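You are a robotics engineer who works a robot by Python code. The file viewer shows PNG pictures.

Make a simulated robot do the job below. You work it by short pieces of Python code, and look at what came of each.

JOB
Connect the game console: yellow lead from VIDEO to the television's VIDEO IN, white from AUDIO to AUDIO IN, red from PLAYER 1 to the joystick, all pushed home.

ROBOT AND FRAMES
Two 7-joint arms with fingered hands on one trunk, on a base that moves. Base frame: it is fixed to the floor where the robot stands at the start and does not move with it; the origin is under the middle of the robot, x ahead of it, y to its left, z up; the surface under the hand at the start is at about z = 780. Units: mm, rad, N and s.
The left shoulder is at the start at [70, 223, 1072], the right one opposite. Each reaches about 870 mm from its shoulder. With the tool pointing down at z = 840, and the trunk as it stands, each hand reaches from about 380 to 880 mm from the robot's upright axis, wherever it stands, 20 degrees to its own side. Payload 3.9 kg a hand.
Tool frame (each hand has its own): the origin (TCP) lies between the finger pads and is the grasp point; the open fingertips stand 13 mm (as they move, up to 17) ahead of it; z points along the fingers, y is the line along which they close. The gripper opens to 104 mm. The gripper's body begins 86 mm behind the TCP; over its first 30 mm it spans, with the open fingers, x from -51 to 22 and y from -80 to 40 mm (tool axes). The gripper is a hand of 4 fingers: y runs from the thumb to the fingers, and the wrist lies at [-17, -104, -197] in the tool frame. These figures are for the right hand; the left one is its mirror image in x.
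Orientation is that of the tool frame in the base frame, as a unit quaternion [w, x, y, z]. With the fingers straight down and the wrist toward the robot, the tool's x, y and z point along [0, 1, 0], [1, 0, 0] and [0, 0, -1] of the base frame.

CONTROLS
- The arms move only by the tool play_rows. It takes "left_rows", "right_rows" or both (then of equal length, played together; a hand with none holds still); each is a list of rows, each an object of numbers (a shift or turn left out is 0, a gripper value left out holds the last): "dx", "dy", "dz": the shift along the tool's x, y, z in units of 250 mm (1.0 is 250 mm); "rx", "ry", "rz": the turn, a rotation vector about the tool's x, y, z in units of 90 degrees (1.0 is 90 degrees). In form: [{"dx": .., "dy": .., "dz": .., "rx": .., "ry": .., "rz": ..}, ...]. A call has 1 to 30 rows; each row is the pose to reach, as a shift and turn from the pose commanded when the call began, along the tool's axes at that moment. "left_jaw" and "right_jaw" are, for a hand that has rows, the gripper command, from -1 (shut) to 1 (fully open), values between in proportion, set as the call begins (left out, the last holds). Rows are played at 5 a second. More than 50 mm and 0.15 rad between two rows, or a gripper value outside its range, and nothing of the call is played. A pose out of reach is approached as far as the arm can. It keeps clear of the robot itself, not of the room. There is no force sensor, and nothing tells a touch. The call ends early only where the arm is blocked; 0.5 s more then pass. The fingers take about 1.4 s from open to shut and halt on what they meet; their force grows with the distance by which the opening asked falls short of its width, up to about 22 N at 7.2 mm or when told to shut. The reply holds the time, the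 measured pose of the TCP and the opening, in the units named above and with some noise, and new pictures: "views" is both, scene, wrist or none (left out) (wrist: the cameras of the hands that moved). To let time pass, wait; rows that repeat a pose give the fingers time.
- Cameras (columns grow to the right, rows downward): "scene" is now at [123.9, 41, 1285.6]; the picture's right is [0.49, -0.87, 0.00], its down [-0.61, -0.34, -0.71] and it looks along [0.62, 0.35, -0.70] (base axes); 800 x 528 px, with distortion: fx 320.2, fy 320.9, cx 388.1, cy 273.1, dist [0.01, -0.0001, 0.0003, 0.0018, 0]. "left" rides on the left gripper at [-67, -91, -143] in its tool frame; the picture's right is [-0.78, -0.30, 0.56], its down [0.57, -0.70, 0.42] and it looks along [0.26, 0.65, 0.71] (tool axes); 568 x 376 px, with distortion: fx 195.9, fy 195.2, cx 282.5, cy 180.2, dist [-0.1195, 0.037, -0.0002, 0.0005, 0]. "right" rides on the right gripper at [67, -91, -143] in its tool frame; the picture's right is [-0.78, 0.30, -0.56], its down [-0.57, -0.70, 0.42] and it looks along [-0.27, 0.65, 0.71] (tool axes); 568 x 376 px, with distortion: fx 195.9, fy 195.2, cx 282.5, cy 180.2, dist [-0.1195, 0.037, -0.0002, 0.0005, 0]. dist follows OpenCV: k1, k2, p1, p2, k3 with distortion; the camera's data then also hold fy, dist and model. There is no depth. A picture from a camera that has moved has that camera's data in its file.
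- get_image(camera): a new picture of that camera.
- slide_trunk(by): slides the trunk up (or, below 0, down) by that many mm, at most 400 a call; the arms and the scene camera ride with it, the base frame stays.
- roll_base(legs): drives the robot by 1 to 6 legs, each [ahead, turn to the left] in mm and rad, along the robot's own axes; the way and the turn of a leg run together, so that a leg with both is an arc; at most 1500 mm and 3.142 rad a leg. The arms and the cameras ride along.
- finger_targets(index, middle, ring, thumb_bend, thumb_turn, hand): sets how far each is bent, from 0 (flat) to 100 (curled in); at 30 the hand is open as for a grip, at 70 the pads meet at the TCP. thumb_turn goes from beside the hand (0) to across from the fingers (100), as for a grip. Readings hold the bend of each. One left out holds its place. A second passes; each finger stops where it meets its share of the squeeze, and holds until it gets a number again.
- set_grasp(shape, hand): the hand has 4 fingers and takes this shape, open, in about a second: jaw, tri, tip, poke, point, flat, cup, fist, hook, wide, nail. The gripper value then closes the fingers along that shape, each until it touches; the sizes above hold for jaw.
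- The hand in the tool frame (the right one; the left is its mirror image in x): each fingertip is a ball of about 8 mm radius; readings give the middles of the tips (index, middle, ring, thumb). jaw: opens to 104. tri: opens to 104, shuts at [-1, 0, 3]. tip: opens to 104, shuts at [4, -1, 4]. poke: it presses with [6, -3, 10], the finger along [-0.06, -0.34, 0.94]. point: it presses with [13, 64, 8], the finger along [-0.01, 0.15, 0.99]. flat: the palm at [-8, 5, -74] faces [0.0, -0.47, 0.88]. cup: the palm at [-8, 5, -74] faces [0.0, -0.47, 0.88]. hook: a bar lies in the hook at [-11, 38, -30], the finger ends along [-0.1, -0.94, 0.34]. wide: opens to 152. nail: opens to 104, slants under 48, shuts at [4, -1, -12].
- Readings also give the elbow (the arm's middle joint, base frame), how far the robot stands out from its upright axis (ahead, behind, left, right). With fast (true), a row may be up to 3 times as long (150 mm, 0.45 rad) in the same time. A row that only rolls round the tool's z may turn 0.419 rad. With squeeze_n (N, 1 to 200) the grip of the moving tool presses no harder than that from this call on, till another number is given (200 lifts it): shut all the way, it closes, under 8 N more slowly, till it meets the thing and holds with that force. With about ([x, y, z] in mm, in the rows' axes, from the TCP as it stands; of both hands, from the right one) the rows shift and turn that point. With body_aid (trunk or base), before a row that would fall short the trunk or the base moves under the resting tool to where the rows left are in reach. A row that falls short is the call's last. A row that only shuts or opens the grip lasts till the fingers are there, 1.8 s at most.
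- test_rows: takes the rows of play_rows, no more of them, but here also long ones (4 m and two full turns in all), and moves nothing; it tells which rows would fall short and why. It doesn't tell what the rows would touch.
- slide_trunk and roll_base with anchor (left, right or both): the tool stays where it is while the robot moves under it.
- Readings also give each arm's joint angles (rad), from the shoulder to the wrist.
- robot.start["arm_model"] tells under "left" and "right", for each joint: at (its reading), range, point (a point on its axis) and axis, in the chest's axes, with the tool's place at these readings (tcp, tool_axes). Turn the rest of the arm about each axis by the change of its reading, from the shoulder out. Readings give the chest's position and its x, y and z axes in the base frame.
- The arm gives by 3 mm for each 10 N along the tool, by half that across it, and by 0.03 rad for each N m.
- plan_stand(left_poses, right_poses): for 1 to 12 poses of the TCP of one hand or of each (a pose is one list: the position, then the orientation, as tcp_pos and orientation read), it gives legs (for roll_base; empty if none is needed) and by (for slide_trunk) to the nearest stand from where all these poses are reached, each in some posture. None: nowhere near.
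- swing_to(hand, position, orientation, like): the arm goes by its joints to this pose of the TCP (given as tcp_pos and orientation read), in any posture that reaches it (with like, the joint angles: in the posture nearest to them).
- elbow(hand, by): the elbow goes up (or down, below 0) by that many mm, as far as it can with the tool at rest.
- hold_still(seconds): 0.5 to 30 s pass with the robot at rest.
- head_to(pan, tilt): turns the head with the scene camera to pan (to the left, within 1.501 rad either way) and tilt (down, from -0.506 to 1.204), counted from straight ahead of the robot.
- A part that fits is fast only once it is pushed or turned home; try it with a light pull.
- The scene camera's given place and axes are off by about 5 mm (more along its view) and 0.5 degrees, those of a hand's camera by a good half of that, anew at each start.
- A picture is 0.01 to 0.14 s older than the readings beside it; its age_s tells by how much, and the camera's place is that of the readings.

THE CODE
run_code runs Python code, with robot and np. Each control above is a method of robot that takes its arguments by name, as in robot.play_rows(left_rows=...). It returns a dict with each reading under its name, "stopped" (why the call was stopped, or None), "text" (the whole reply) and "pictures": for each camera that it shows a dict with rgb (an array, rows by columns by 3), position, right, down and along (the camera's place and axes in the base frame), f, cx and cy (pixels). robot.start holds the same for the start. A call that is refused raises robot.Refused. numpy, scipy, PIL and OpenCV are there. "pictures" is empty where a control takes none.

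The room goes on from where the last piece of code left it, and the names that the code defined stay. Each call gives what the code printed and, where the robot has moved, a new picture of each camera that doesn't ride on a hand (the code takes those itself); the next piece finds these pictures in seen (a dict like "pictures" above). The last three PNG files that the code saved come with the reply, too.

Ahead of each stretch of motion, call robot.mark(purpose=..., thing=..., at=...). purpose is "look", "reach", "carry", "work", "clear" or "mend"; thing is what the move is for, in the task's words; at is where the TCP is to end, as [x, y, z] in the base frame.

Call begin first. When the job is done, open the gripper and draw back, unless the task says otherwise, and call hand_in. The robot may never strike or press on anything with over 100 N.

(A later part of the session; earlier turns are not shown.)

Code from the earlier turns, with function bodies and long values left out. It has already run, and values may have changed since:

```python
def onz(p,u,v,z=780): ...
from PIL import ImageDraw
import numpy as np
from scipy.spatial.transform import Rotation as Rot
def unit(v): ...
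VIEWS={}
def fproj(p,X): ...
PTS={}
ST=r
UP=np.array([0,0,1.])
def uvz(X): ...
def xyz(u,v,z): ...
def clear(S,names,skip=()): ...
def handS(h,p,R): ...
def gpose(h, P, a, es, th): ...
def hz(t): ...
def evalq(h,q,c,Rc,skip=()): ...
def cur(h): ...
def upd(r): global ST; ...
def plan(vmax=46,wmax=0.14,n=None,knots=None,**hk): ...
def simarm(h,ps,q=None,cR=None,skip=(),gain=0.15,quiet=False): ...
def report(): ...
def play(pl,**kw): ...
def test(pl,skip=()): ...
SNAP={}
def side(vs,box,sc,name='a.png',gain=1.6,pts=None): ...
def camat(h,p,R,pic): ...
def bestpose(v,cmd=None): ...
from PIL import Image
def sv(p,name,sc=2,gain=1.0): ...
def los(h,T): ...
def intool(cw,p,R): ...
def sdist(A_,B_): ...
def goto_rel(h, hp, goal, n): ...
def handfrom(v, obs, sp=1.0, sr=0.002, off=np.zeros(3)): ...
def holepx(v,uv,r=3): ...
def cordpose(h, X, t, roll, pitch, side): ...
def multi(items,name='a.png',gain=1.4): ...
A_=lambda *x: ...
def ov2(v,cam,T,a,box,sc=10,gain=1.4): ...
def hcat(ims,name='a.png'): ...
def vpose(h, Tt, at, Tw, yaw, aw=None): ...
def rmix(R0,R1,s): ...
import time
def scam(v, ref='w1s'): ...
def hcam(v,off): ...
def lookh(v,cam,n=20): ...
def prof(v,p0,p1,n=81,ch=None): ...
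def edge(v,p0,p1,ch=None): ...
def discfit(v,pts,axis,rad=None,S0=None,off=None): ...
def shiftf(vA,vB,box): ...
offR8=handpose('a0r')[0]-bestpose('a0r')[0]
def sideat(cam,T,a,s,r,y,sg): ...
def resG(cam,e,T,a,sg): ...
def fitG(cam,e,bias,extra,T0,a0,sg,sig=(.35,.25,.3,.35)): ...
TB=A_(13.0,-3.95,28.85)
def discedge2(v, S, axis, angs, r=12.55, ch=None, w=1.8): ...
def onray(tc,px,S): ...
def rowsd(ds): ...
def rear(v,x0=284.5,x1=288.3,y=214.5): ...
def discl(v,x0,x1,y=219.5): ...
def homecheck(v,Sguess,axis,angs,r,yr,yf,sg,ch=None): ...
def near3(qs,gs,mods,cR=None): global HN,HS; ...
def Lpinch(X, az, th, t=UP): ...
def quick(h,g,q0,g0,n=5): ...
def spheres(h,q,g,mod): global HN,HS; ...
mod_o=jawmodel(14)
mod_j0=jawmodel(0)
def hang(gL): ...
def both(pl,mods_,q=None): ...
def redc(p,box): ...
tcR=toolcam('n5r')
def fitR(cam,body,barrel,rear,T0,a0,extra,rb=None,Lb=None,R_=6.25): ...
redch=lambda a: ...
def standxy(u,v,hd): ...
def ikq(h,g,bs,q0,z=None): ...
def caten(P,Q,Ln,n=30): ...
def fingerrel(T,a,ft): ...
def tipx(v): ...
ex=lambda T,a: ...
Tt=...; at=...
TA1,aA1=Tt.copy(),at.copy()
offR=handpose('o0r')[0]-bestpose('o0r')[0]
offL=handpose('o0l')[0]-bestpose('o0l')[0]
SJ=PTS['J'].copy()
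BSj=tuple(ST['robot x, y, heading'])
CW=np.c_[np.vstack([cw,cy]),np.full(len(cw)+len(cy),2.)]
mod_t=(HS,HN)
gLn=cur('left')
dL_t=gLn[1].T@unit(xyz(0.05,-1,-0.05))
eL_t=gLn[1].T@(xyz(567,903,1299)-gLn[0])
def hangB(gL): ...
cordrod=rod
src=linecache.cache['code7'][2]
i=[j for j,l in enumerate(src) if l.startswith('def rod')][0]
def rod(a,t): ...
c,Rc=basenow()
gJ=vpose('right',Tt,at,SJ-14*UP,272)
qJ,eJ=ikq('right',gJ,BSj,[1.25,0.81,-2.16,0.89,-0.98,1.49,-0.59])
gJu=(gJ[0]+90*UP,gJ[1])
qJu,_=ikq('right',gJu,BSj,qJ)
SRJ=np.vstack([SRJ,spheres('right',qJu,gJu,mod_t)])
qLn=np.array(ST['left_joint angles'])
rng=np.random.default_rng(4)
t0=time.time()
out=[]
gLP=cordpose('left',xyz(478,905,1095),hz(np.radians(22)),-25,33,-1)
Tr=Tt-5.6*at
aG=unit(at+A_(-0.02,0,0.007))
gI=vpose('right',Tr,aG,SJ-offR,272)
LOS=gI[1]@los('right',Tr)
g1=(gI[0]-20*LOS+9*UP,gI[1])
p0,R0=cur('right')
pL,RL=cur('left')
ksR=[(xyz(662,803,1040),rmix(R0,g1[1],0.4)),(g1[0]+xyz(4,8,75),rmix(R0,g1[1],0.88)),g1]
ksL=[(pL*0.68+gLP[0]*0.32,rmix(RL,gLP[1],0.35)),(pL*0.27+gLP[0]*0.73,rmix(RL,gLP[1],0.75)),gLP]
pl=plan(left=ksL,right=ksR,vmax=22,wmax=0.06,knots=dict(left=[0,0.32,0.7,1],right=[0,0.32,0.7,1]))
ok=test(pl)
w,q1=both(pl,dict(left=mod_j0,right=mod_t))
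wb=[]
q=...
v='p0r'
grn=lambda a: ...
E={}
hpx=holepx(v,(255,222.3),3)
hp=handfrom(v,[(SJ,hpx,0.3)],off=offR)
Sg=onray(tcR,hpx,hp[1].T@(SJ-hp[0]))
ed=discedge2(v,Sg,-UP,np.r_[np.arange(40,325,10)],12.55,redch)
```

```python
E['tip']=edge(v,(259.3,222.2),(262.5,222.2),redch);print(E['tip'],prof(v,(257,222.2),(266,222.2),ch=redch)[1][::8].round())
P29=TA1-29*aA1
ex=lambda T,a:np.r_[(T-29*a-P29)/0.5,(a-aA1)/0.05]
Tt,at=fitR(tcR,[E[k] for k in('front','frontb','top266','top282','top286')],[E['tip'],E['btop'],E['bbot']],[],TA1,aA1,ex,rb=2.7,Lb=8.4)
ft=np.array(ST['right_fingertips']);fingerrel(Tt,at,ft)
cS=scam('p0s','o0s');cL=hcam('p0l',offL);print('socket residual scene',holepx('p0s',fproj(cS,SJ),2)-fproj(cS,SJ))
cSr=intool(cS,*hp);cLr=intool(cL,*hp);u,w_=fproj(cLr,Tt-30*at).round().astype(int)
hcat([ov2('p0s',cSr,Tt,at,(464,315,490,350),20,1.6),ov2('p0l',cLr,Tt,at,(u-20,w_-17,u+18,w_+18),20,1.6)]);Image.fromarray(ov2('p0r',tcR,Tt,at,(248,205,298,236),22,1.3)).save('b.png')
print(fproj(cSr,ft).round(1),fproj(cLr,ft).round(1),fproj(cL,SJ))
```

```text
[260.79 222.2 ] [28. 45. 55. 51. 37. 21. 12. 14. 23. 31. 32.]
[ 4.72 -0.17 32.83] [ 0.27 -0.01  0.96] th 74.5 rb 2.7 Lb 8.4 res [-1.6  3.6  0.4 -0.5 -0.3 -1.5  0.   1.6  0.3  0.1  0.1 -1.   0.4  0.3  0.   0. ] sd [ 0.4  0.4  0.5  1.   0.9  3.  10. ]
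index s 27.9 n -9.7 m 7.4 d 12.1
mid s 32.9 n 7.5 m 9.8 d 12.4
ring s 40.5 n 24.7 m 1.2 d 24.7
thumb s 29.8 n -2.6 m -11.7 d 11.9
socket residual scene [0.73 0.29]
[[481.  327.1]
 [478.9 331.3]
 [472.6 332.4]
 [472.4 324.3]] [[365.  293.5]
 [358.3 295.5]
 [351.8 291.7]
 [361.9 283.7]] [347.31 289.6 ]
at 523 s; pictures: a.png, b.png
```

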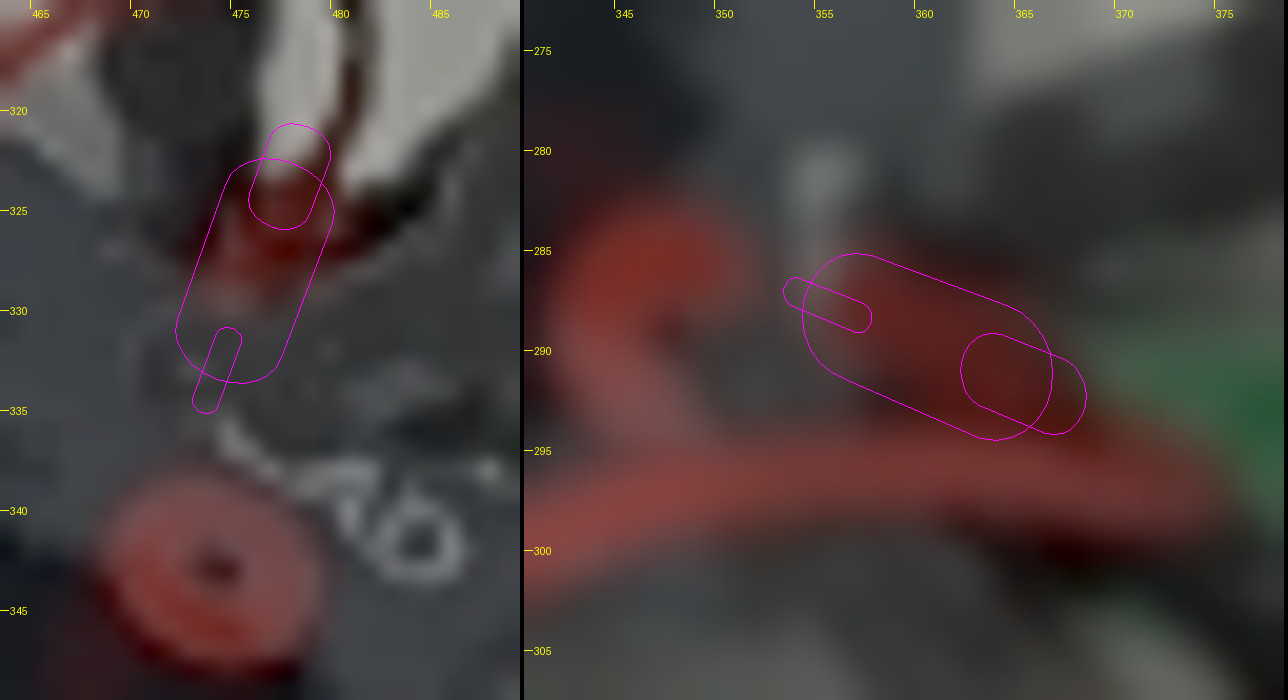

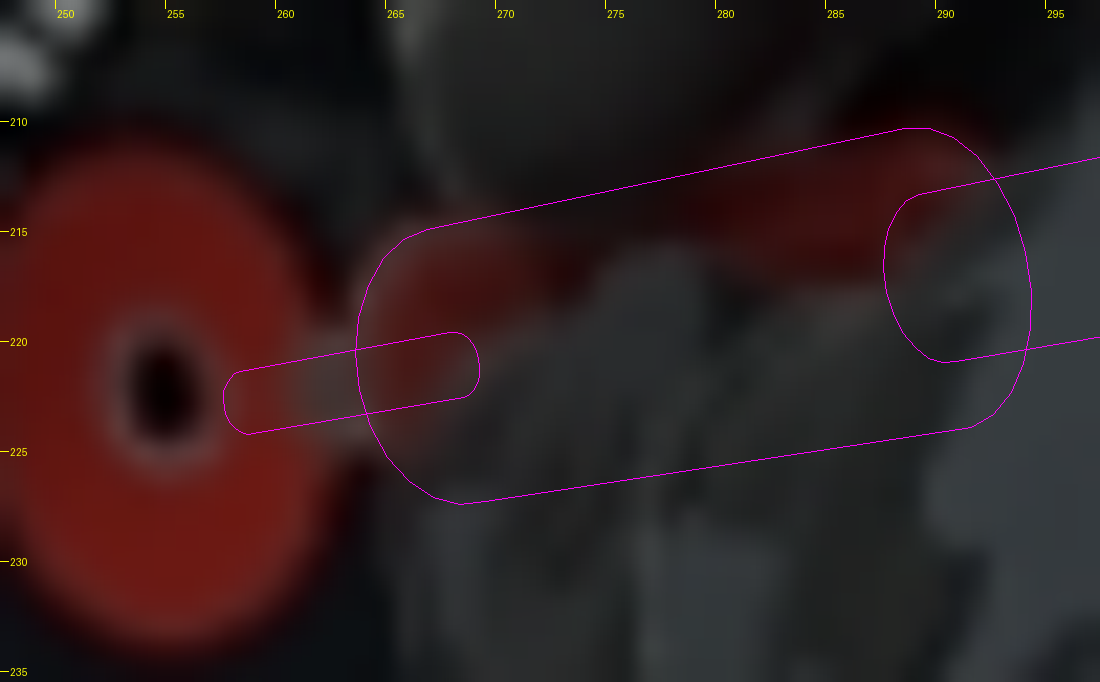

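```python
TA2,aA2=Tt.copy(),at.copy();Tr=Tt-5.6*at
aG=unit(at+A_(-0.005,0,0));gI=vpose('right',Tr,aG,SJ,272);LOS=gI[1]@los('right',Tr);g2=(gI[0]-5*LOS+0.8*UP,gI[1]);print(np.degrees(Rot.from_matrix(hp[1].T@g2[1]).as_rotvec()).round(1),uvz(g2[0]-hp[0]))
robot.mark(purpose='carry',thing='red lead to the joystick',at=[float(x) for x in g2[0].round()])
r=goto_rel('right',hp,g2,5);print(ST['right_fingertips']);report()
lookh('p1r','right',24);lookh('p1s','scene',16);lookh('p1l','left',12);cR_=hcam('p1r',offR)
bp=bestpose('p1r');Sg=bp[1].T@(SJ-bp[0]-offR-A_(0.5,-0.1,-0.2));print(Sg-Tr,fproj(tcR,Sg),fproj(tcR,Tr))
side(['p0r','p1r'],(245,205,296,238),17,'a.png',1.4);multi([('p1s',(460,315,495,355),20,None)],'b.png',1.6)
```

```text
[ 1.1  2.1 -0.3] [ -6.42  -7.33 -18.78]
[[6.6, 7.5, 3.4], [-11.6, 10.4, 3.8], [-29.9, 1.5, 0.4], [-0.2, -11.2, 3.0]]
left [ 405.   940.8 1097.9] w 0.1 q [ 1.62  0.55 -1.41  1.89 -2.04  1.45 -0.14] elbow [46.9, 1067.1, 1366.1] arm (259.5, 'TV', 'fore') hand (178.4, 'TV', 'ring')
right [595.6 849.  852.1] w 2.0 q [ 1.23  0.89 -1.99  1.   -1.18  1.51 -0.5 ] elbow [570.1, 708.6, 1275.4] arm (98.8, 'TV', 'fore') hand (23.4, 'joy', 'index')
t 524.3 chest [80.8, 613.6, 1313.8] [80.0, 612.7, 1.057]
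[-2.41  0.22  4.99] [262.03 224.38] [262.43 222.13]
at 524 s; pictures: scene, a.png, b.png
```

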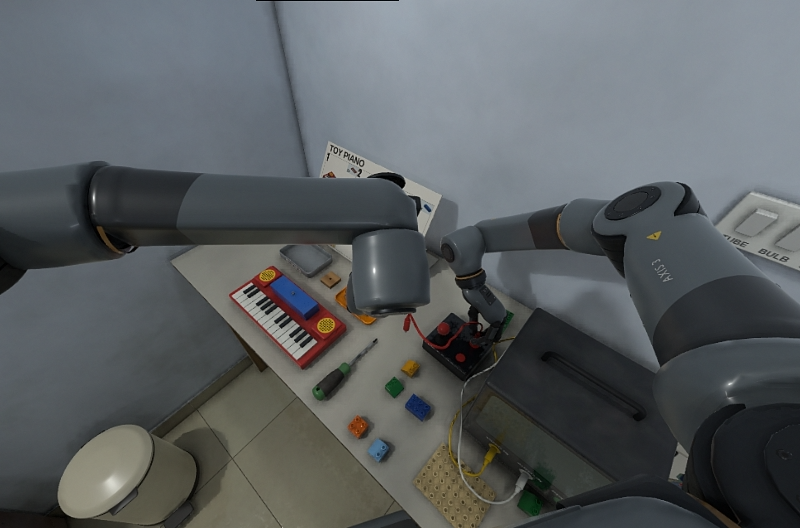

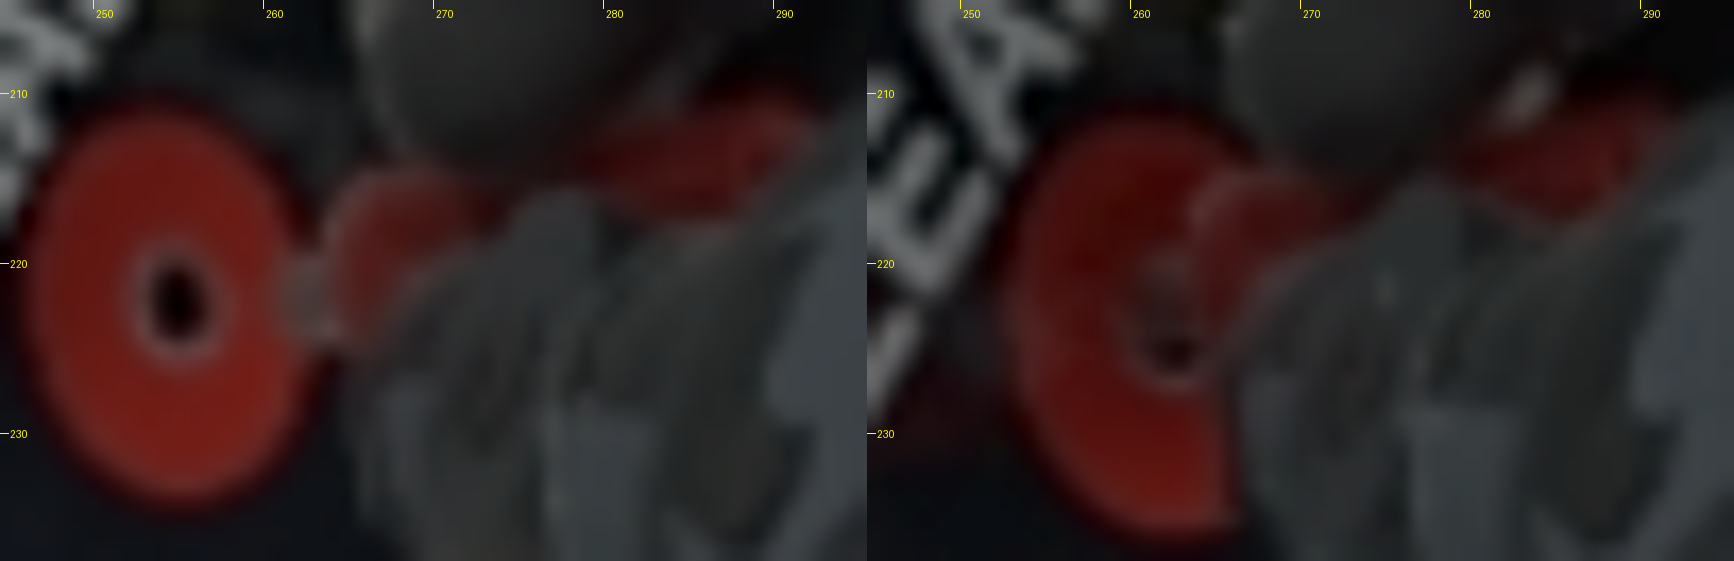

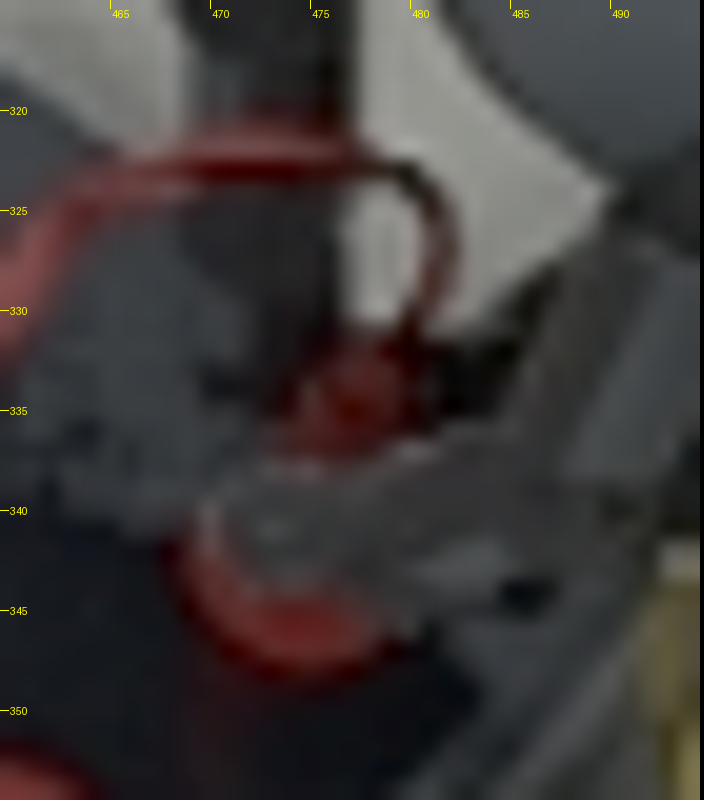

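```python
v='p1r';Sg0=onray(tcR,(262.2,223.7),Sg)
ed=discedge2(v,Sg0,-UP,np.r_[np.arange(90,282,8)],12.74,redch);ed=ed[(ed[:,0]<264.5)]
discfit(v,ed,-UP,None,SJ,offR+A_(0.5,-0.1,-0.2));Sd=discfit(v,ed,-UP,12.74,SJ,offR);print(Sd-Tr)
ed0=discedge2('p0r',onray(tcR,hpx,A_(2.4,8,52.5)),-UP,np.r_[np.arange(90,282,8)],12.74,redch);S0_=discfit('p0r',ed0,-UP,12.74,SJ,offR)
print('plug shift',shiftf('p0r','p1r',(282,209,293,218)),shiftf('p0r','p1r',(265,215,272,221)),edge(v,(262.8,221.5),(266.5,221.5),redch),edge(v,(288.5,207.5),(288.5,213),redch))
multi([(v,(248,207,278,240),26,np.vstack([ed,fproj(tcR,Sd),fproj(tcR,Tr)]))],'a.png',2.0)
```

```text
p1r centre [ 1.3   0.86 32.2 ] readings [ 0.82  0.11 32.42] r 12.63 rms 0.08 px [262.03 223.49]
p1r centre [ 0.75  1.65 33.69] readings [ 1.34  0.26 32.49] r 12.74 rms 0.08 px [262.04 223.49]
[-2.48  1.75  6.26]
p0r centre [ 2.34  8.28 53.35] readings [ 2.92  8.16 52.55] r 12.74 rms 0.11 px [254.68 222.31]
plug shift [0.07 0.17] [-0.24 -0.35] [263.47 221.5 ] [288.5  210.67]
at 524 s; pictures: a.png
```

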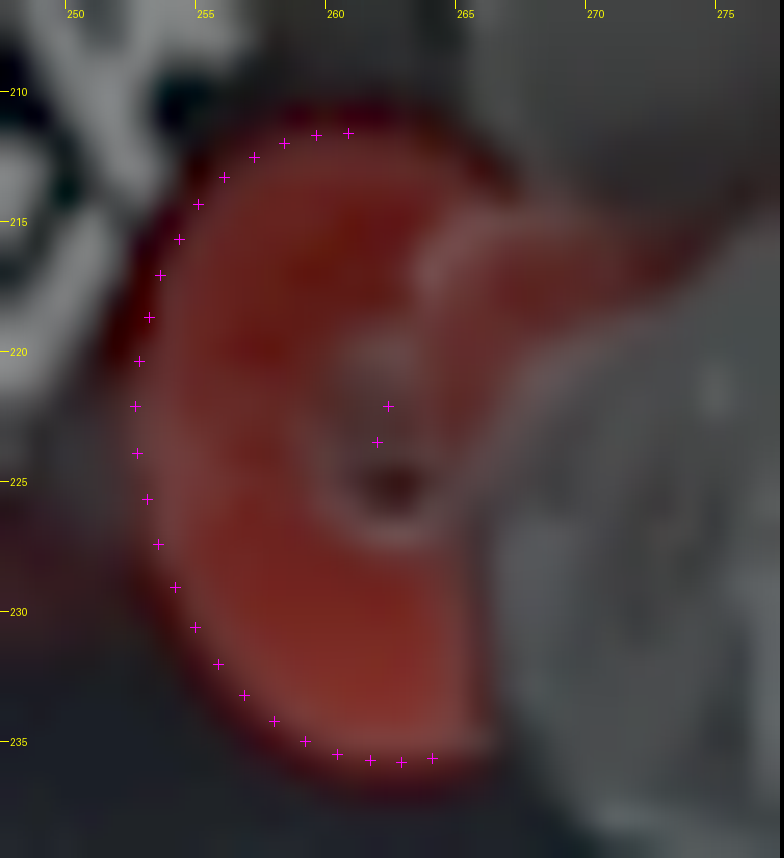

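```python
b1=bestpose('p1r');ax=b1[1].T@-UP;Sd=onray(tcR,(262.25,223.5),A_(1.05,1.2,32.6));Tr1=onray(tcR,(262.25,221.9),Tr);d=Sd-Tr1+0.3*los('right',Tr);print(d,ax)
robot.mark(purpose='work',thing="red lead into the joystick",at=[float(x) for x in (b1[0]+b1[1]@(d+8.5*ax)).round()])
r=upd(robot.play_rows(right_rows=rowsd([0.6*d,d,d+0.7*ax,d+1.5*ax])));print(r['stopped'],ST['right_fingertips'])
lookh('p2r','right',24);b2=bestpose('p2r');mv=b1[1].T@(b2[0]+b2[1]@Tr-b1[0])-Tr;print('moved',mv,'asked',d+1.5*ax)
Sg=Sd-mv;ed=discedge2('p2r',Sg,-UP,np.r_[np.arange(90,282,8)],12.74,redch);ed=ed[(ed[:,0]<264)];S2=discfit('p2r',ed,-UP,12.66,SJ,offR);e=S2-Tr1;print('socket-tip: along',e@ax,'side',e-ax*(e@ax))
print('plug shift',shiftf('p1r','p2r',(282,209,293,218)),shiftf('p1r','p2r',(265,215,272,221)))
side(['p1r','p2r'],(248,207,296,239),18,'a.png',1.9,pts=[None,np.vstack([ed,fproj(tcR,S2)])])
```

```text
[-2.66  1.3   5.35] [ 0.27 -0.01  0.96]
None [[6.9, 6.1, 3.8], [-11.6, 11.0, 3.9], [-29.9, 1.5, 0.4], [-0.7, -10.2, 3.0]]
moved [-2.48  0.64  6.98] asked [-2.26  1.28  6.8 ]
p2r centre [ 2.92  0.63 27.61] readings [ 3.83 -0.37 25.51] r 12.66 rms 0.12 px [262.86 221.74]
socket-tip: along -0.018316653909125846 side [-0.58  0.6   0.17]
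plug shift [0.09 0.08] [0.19 0.41]
at 525 s; pictures: scene, a.png
```

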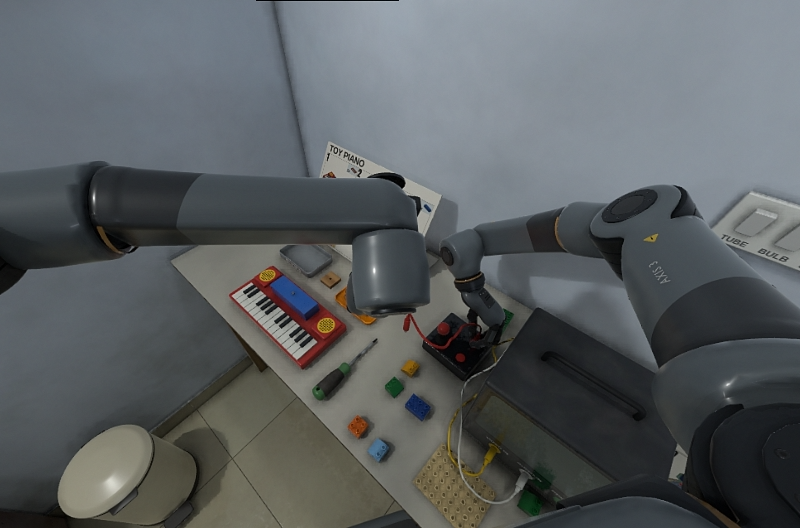

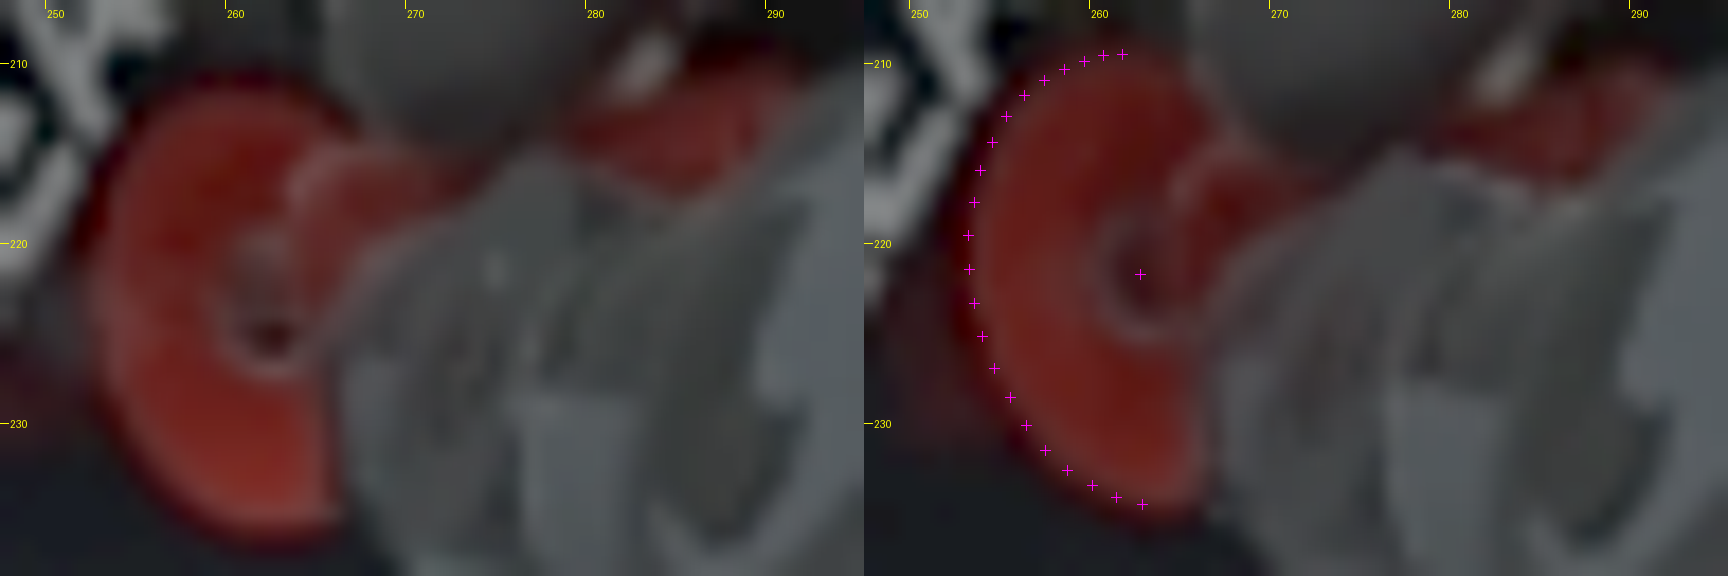

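```python
lookh('p2r','right',60);lookh('p2s','scene',30);lookh('p2l','left',30)
def zoom(v,box,sc,ch=None,lo=None,hi=None):
    a=SNAP[v]['f'];g=a.mean(2) if ch is None else ch(a);s=g[box[1]:box[3],box[0]:box[2]];lo=s.min() if lo is None else lo;hi=s.max() if hi is None else hi
    im=Image.fromarray((np.clip((s-lo)/(hi-lo),0,1)*255).astype(np.uint8)).resize((s.shape[1]*sc,s.shape[0]*sc),Image.BICUBIC).convert('RGB');d=ImageDraw.Draw(im)
    for x in range((box[0]//2+1)*2,box[2],2): X=(x-box[0]+.5)*sc;d.line([X,0,X,8],fill=(255,255,0));d.text((X+2,8),str(x),fill=(255,255,0))
    for y in range((box[1]//2+1)*2,box[3],2): Y=(y-box[1]+.5)*sc;d.line([0,Y,8,Y],fill=(255,255,0));d.text((10,Y-5),str(y),fill=(255,255,0))
    return np.array(im)
hcat([zoom(v,(256,212,274,231),32,grn,0,60) for v in('p0r','p1r','p2r')],'a.png')
side(['p1s','p2s'],(464,320,490,352),24,'b.png',1.7);side(['p1l','p2l'],(338,275,378,305),20,'c.png',1.7)
```

```text
at 525 s; pictures: a.png, b.png, c.png
```

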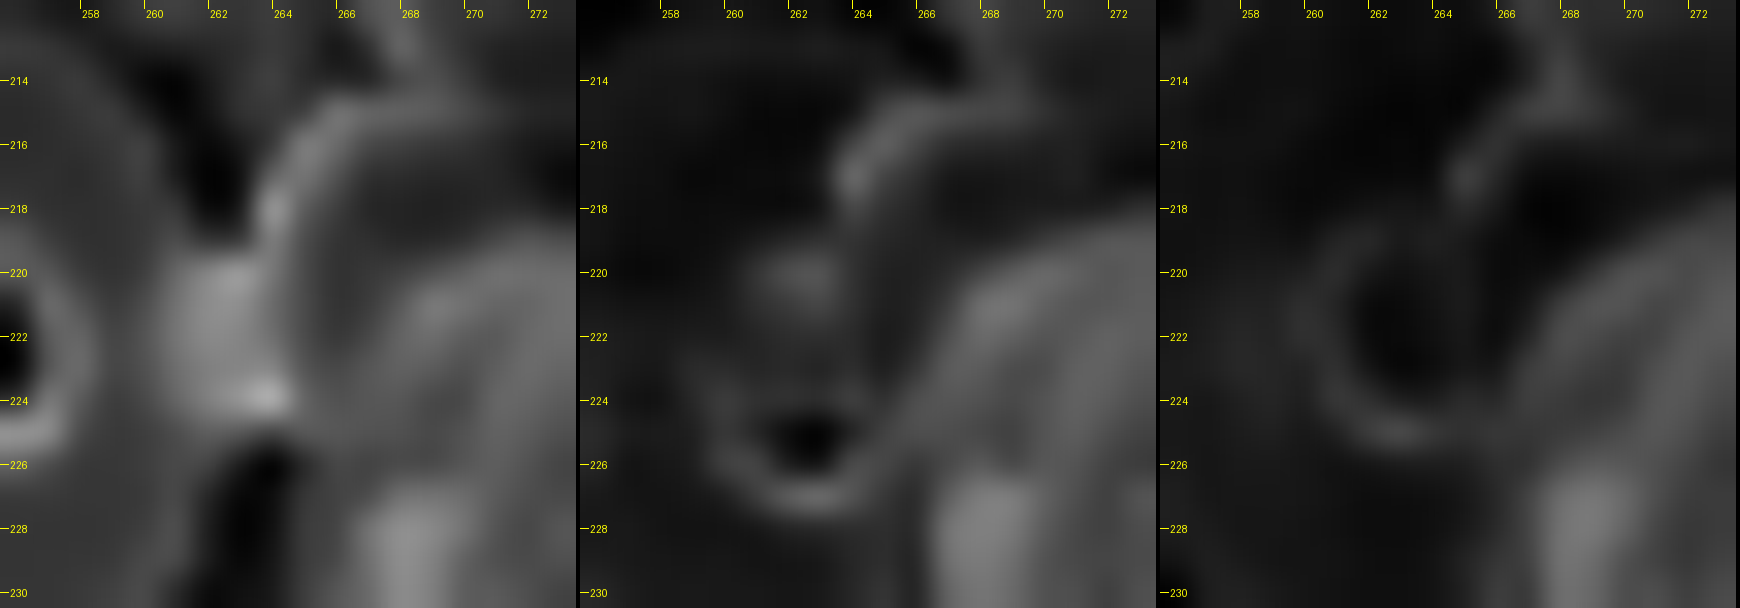

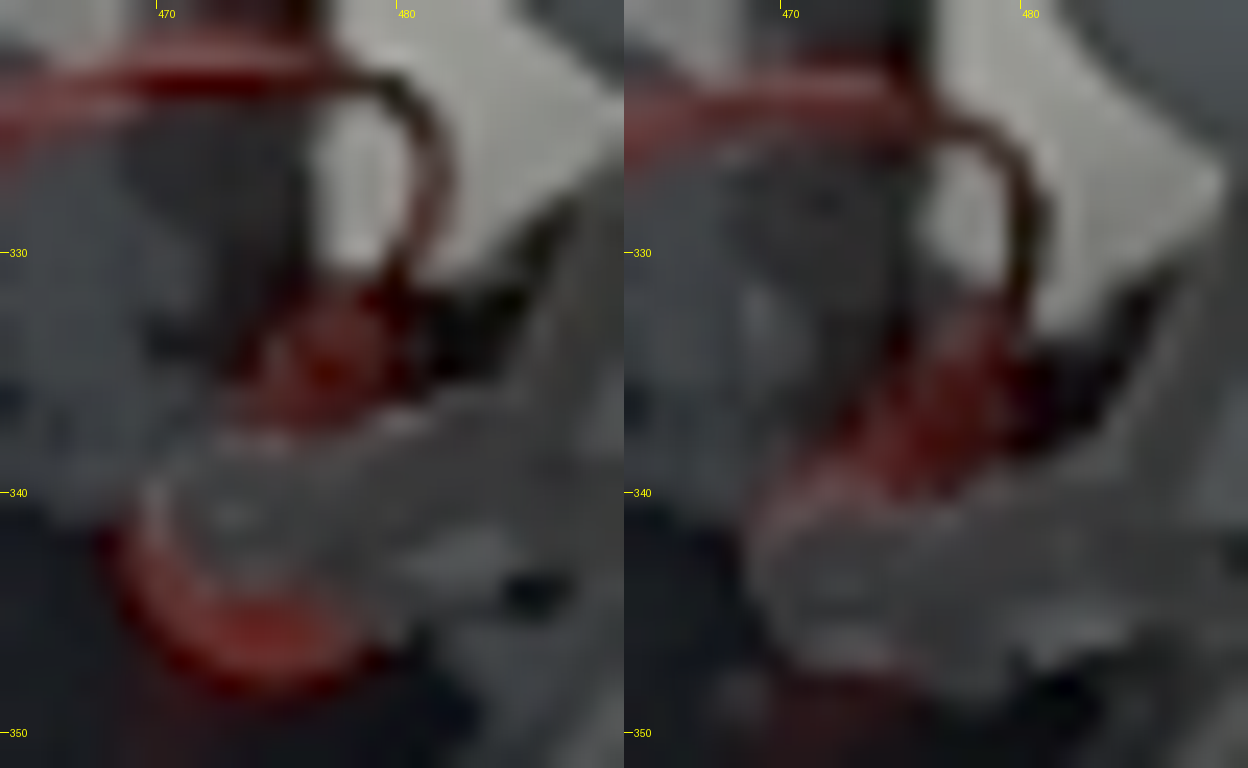

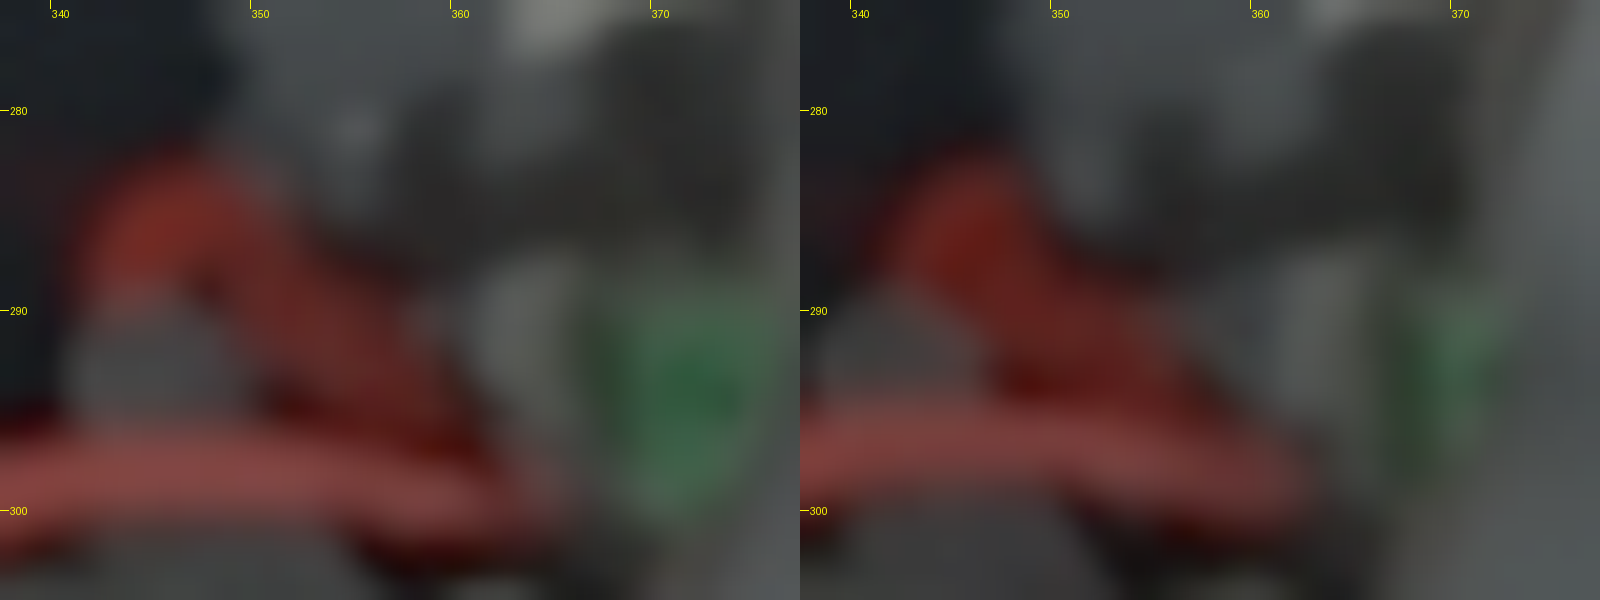

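```python
b2=bestpose('p2r');ax=b2[1].T@-UP;lat=A_(-1.0,0.6,0);lat-=ax*(lat@ax)
r=upd(robot.play_rows(right_rows=rowsd([lat,lat+1.0*ax,lat+2.2*ax,lat+3.2*ax])));print(r['stopped'],ST['right_fingertips'],ST['right_width'])
lookh('p3r','right',40);lookh('p3s','scene',20);lookh('p3l','left',20);b3=bestpose('p3r');mv=b2[1].T@(b3[0]+b3[1]@Tr-b2[0])-Tr;print('moved',mv,'asked',lat+3.2*ax)
Sg=S2-mv;ed=discedge2('p3r',Sg,-UP,np.r_[np.arange(90,282,8)],12.74,redch);ed=ed[(ed[:,0]<264)];S3=discfit('p3r',ed,-UP,12.66,SJ,offR);e=S3-Tr1;print('socket-tip: along',e@ax,'side',e-ax*(e@ax))
hcat([zoom(v,(256,208,296,231),22,grn,0,70) for v in('p2r','p3r')],'a.png');side(['p2r','p3r'],(248,205,298,239),17,'b.png',1.9);side(['p2s','p3s'],(464,320,490,352),24,'c.png',1.7)
```

```text
None [[6.9, 6.1, 3.8], [-11.6, 11.0, 3.9], [-29.9, 1.5, 0.4], [-0.5, -9.8, 3.4]] 2.0
moved [-0.92  1.61  0.63] asked [-0.08  0.55  3.35]
p3r centre [ 3.59 -0.36 25.69] readings [ 4.75 -1.98 24.88] r 12.66 rms 0.04 px [262.91 221.7 ]
socket-tip: along -1.6798767239252739 side [ 0.54 -0.41 -0.15]
at 526 s; pictures: scene, a.png, b.png, c.png
```

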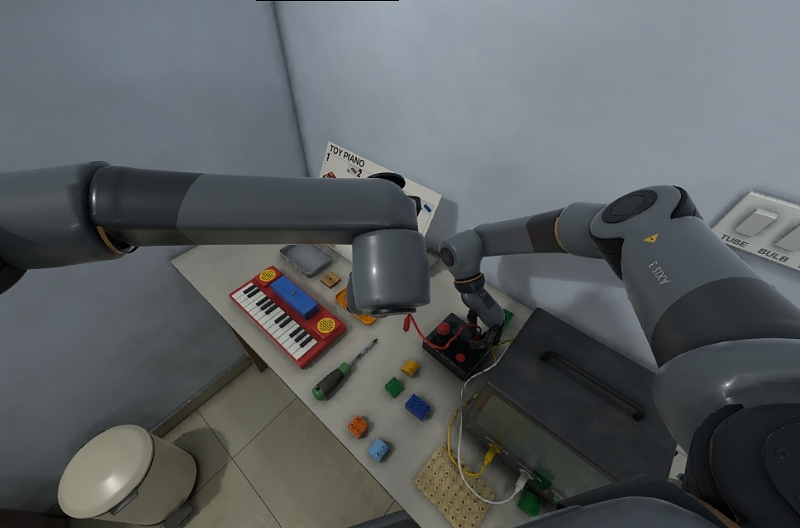

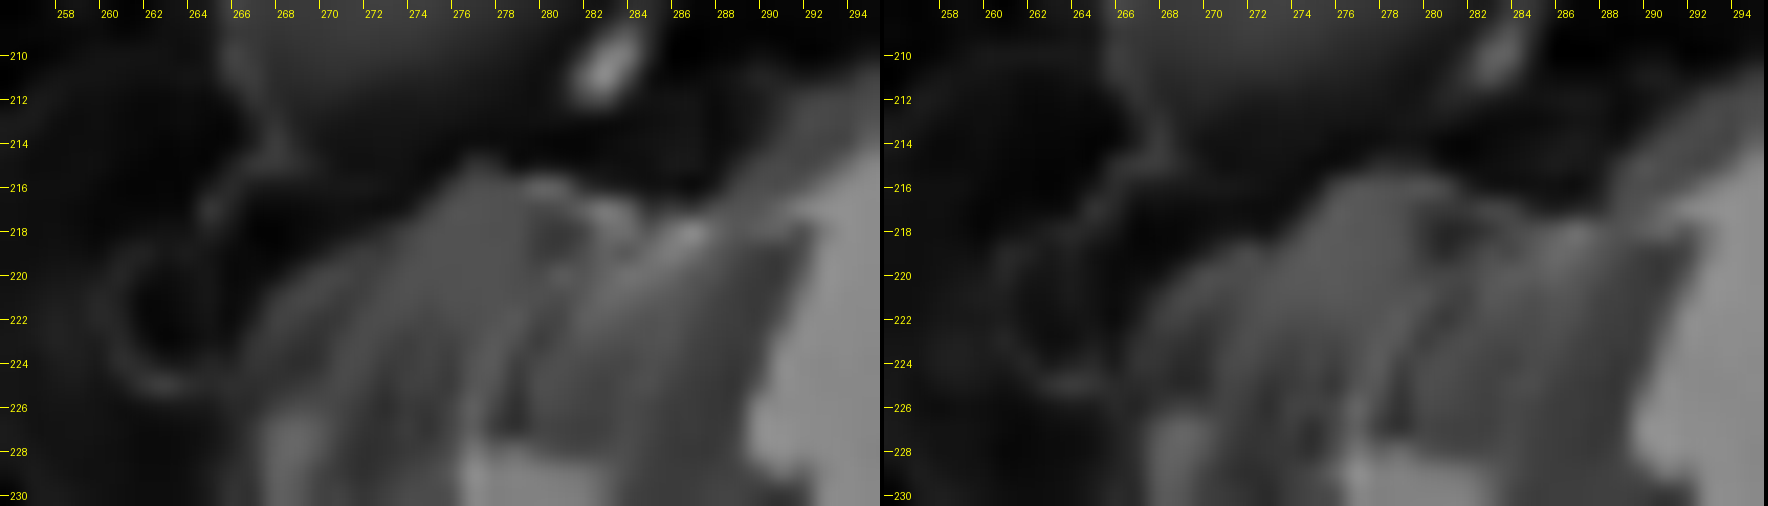

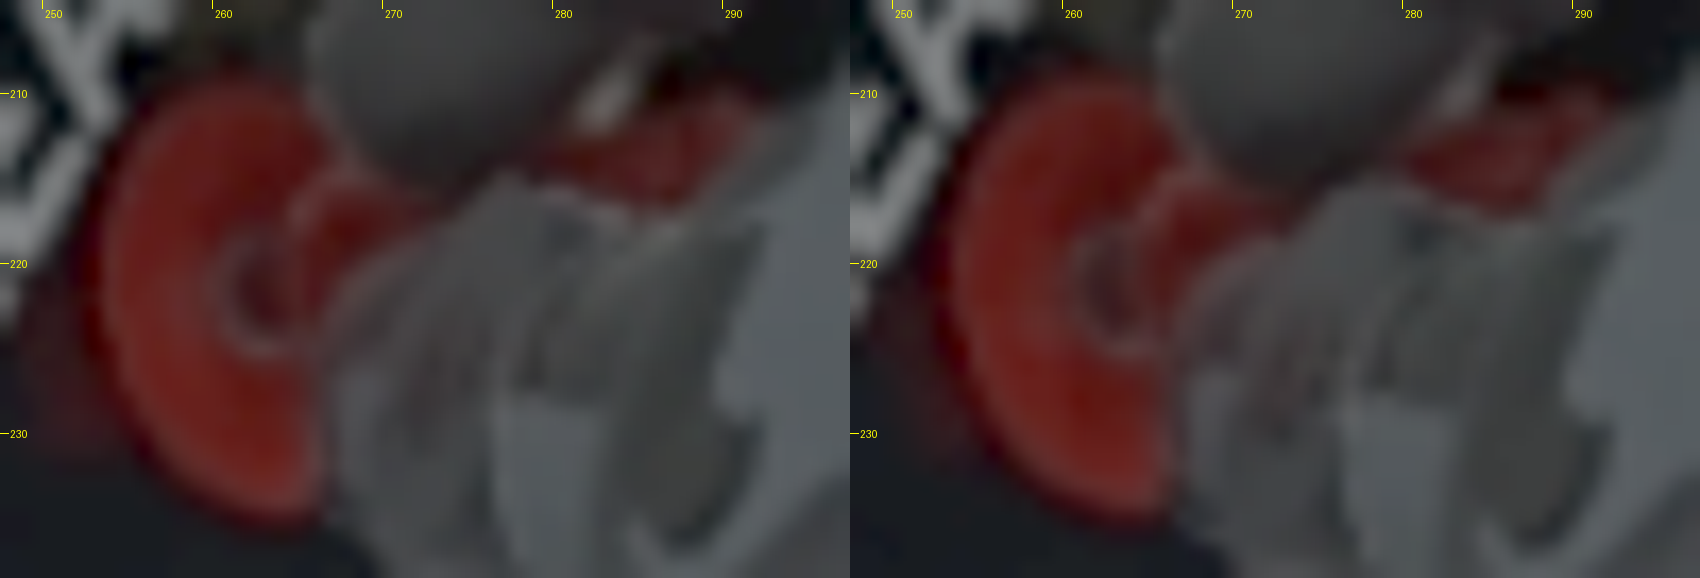

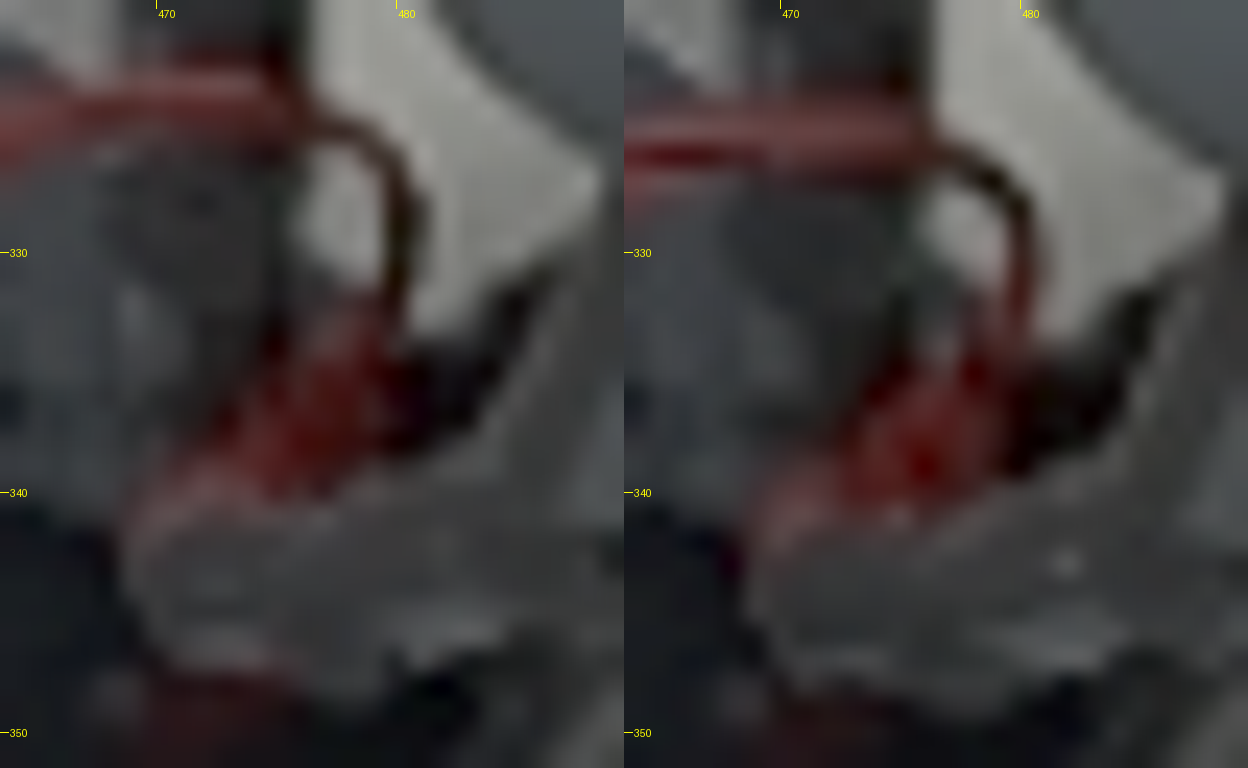

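```python
lookh('p3r','right',60);lookh('p3s','scene',40);lookh('p3l','left',40)
hp3=handfrom('p3r',[(SJ,A_(263.1,221.7),0.2)],off=offR);cR3=camat('right',*hp3,SNAP['p3r']['p'])
cS=scam('p3s','o0s');dS=holepx('p0s',fproj(cS,SJ),2)-fproj(cS,SJ);print(dS)
def discpx(v,cam,X,r=7):
    u,w=fproj(cam,X);a=SNAP[v]['f'];Y,Xx=np.mgrid[int(w)-r:int(w)+r+1,int(u)-r:int(u)+r+1];g=np.clip(redch(a)[Y,Xx],0,None);g=np.clip(g/np.percentile(g,80),0,1);g[g<0.3]=0;return np.array([(g*Xx).sum(),(g*Y).sum()])/g.sum()
FB=onz(VIEWS['o0s']['c'],*discpx('o0s' if 'f' in SNAP['o0s'] else 'o1s',cS,xyz(597,804,824)),824);print('fire button',uvz(FB))
cL=hcam('p3l',offL);dS2=discpx('p3s',cS,FB)-fproj(cS,FB);dL=discpx('p3l',cL,FB,8)-fproj(cL,FB);print(dS2,dL)
sh=lambda cam,d:{**cam,'cx':cam['cx']+d[0],'cy':cam['cy']+d[1]}
cS3=sh(cS,dS);cL3=sh(cL,dL);Tv=SJ-(14-7.7)*UP
hcat([ov2('p3s',cS3,Tv,-UP,(464,322,490,352),22,1.7),ov2('p3l',cL3,Tv,-UP,(338,277,372,307),22,1.7)],'a.png');Image.fromarray(ov2('p3r',cR3,Tv,-UP,(250,204,300,236),24,1.8)).save('b.png')
```

```text
handfrom [ 0.4  0.9 -0.9] [ 0.1 -0.1 -0. ] res [-0.2  0.1]
[0.74 0.34]
fire button [595.44 802.99 824.  ]
[0.48 0.19] [ 0.43 -1.03]
at 526 s; pictures: a.png, b.png
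```

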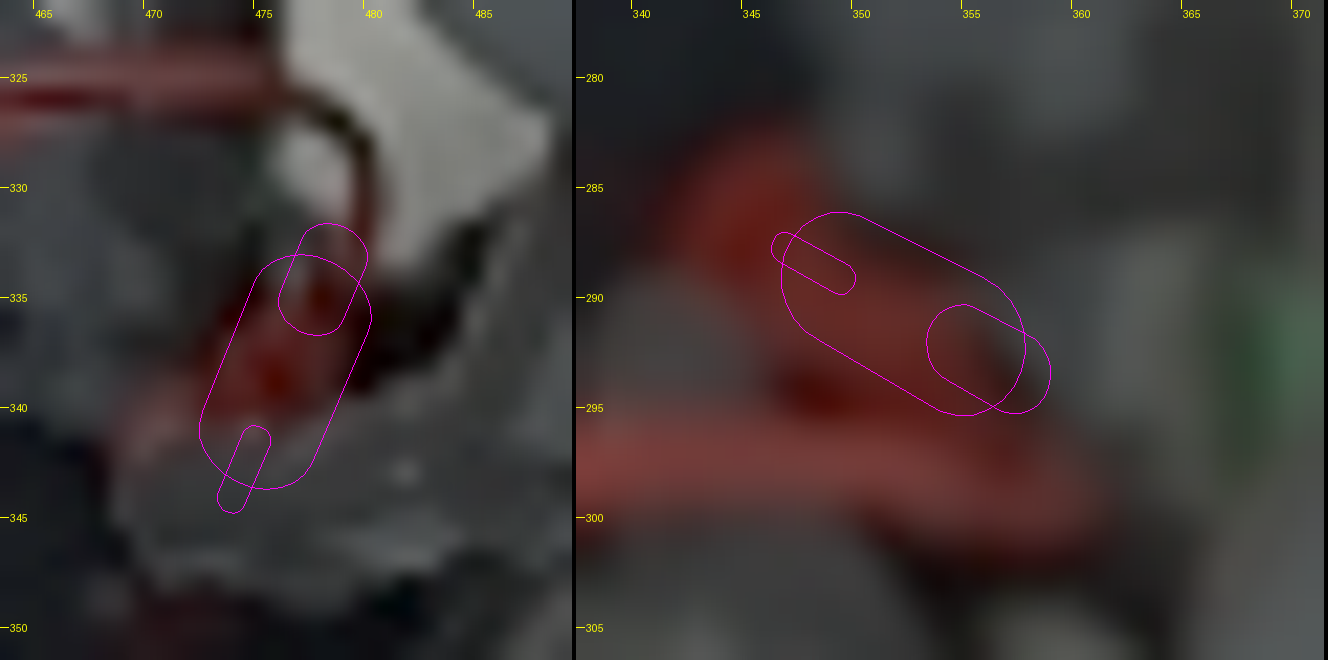

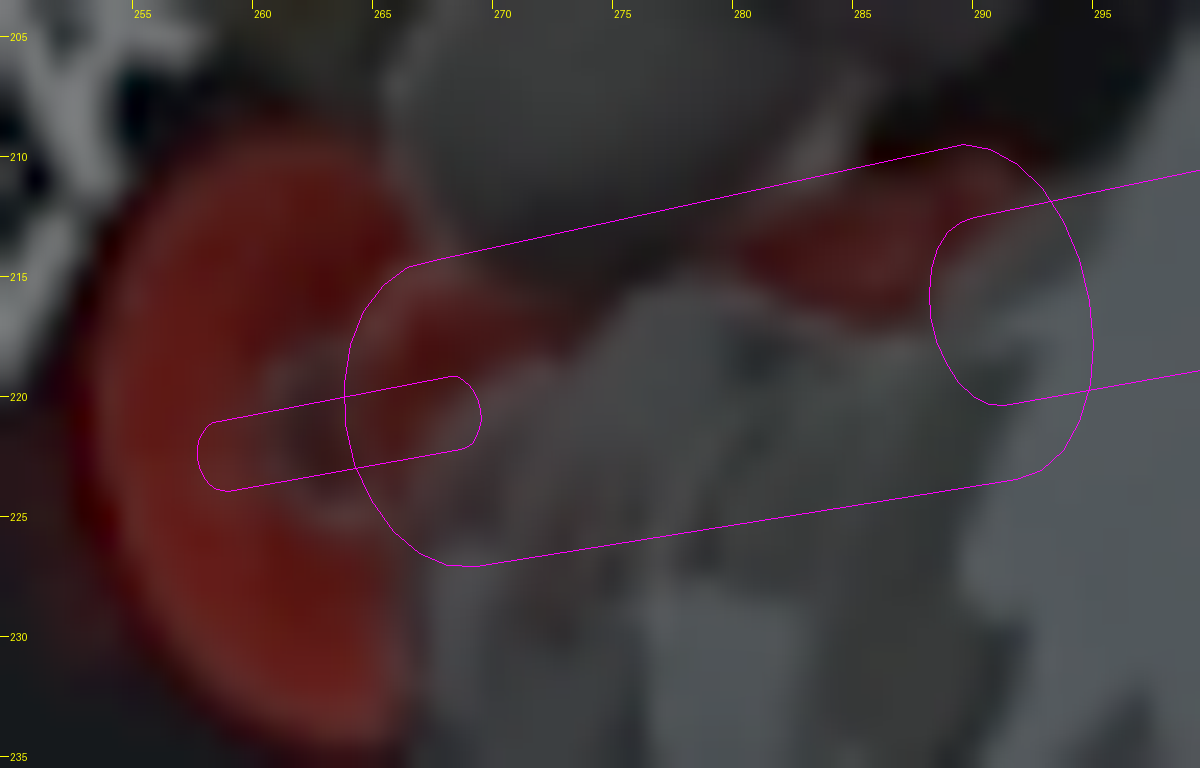

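```python
z0=None
for v in('b1','b2','b3','b4','b5','b6','b7'):
    b=bestpose(v);t=uvz(b[0]+offR8+b[1]@TB-PTS['A']);print(v,t.round(1),SNAP[v]['st']['right_fingertips'])
for v in('p0r','p1r','p2r','p3r'):
    b=bestpose(v);t=uvz(b[0]+offR+b[1]@Tr-SJ);print(v,t.round(1),uvz(b[1]@at).round(3),SNAP[v]['st']['right_tcp_pos'],SNAP[v]['st']['right_joint angles'])
ims=[]
for v in('p1','p2','p3'):
    b=bestpose(v+'r');hp_=(b[0]+offR+A_(0.5,0.2,-0.3),b[1]);cs=intool(sh(scam(v+'s','o0s'),A_(0.6,0.27)),*hp_);f_=np.array(SNAP[v+'r']['st']['right_fingertips'])
    im=Image.fromarray(ov2(v+'s',cs,Tt,at,(464,322,490,352),22,1.9));d_=ImageDraw.Draw(im)
    for X,r_ in zip(f_,(8,8,8,9)):
        uv=(fproj(cs,X)-[464,322]+.5)*22;rr_=r_*320/((X-cs['position'])@cs['along'])*22;d_.ellipse([uv[0]-rr_,uv[1]-rr_,uv[0]+rr_,uv[1]+rr_],outline=(0,255,255))
    ims.append(np.array(im))
hcat(ims,'a.png')
```

```text
b1 [-0.8  2.3  3. ] [[7.7, 9.7, 3.7], [-10.0, 6.2, 3.9], [-29.9, 2.4, 1.4], [-0.1, -13.7, 2.1]]
b2 [-0.7  0.4 -2.7] [[8.7, 10.4, 4.4], [-10.0, 6.2, 3.9], [-29.9, 2.4, 1.4], [-0.9, -12.0, 2.8]]
b3 [-0.6  1.4 -8.5] [[8.7, 10.4, 4.4], [-10.0, 6.2, 3.9], [-29.9, 2.4, 1.4], [-1.1, -11.4, 3.3]]
b4 [  0.1   1.4 -16.5] [[8.7, 10.4, 4.4], [-11.3, 5.0, 3.5], [-28.9, 1.3, 0.8], [-2.4, -10.2, 2.0]]
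b5 [  0.3   1.4 -16.8] [[8.7, 10.4, 4.4], [-11.3, 5.0, 3.5], [-28.9, 1.3, 0.8], [-2.4, -10.2, 2.0]]
b6 [ -1.4   1.2 -15.5] [[7.5, 10.6, 4.8], [-11.3, 5.0, 3.5], [-28.9, 1.3, 0.8], [-2.4, -10.2, 2.0]]
b7 [ -2.1   1.  -14.7] [[7.5, 10.6, 4.8], [-11.6, 5.4, 5.4], [-28.9, 1.3, 0.8], [-1.3, -11.5, 3.5]]
p0r [ 7.5  9.3 23.6] [-0.03 -0.02 -1.  ] [599.3, 858.6, 871.0] [1.248, 0.88, -1.986, 0.951, -1.152, 1.581, -0.543]
p1r [3.1 0.5 4.4] [ 0. -0. -1.] [595.6, 849.0, 852.1] [1.227, 0.888, -1.99, 0.997, -1.176, 1.513, -0.496]
p2r [-1.1 -0.3 -1.7] [ 0. -0. -1.] [591.6, 846.8, 846.6] [1.216, 0.88, -1.99, 0.995, -1.178, 1.503, -0.489]
p3r [-2.1 -2.  -2. ] [ 0. -0. -1.] [590.0, 845.6, 845.0] [1.213, 0.88, -1.99, 0.997, -1.18, 1.501, -0.487]
at 526 s; pictures: a.png
```

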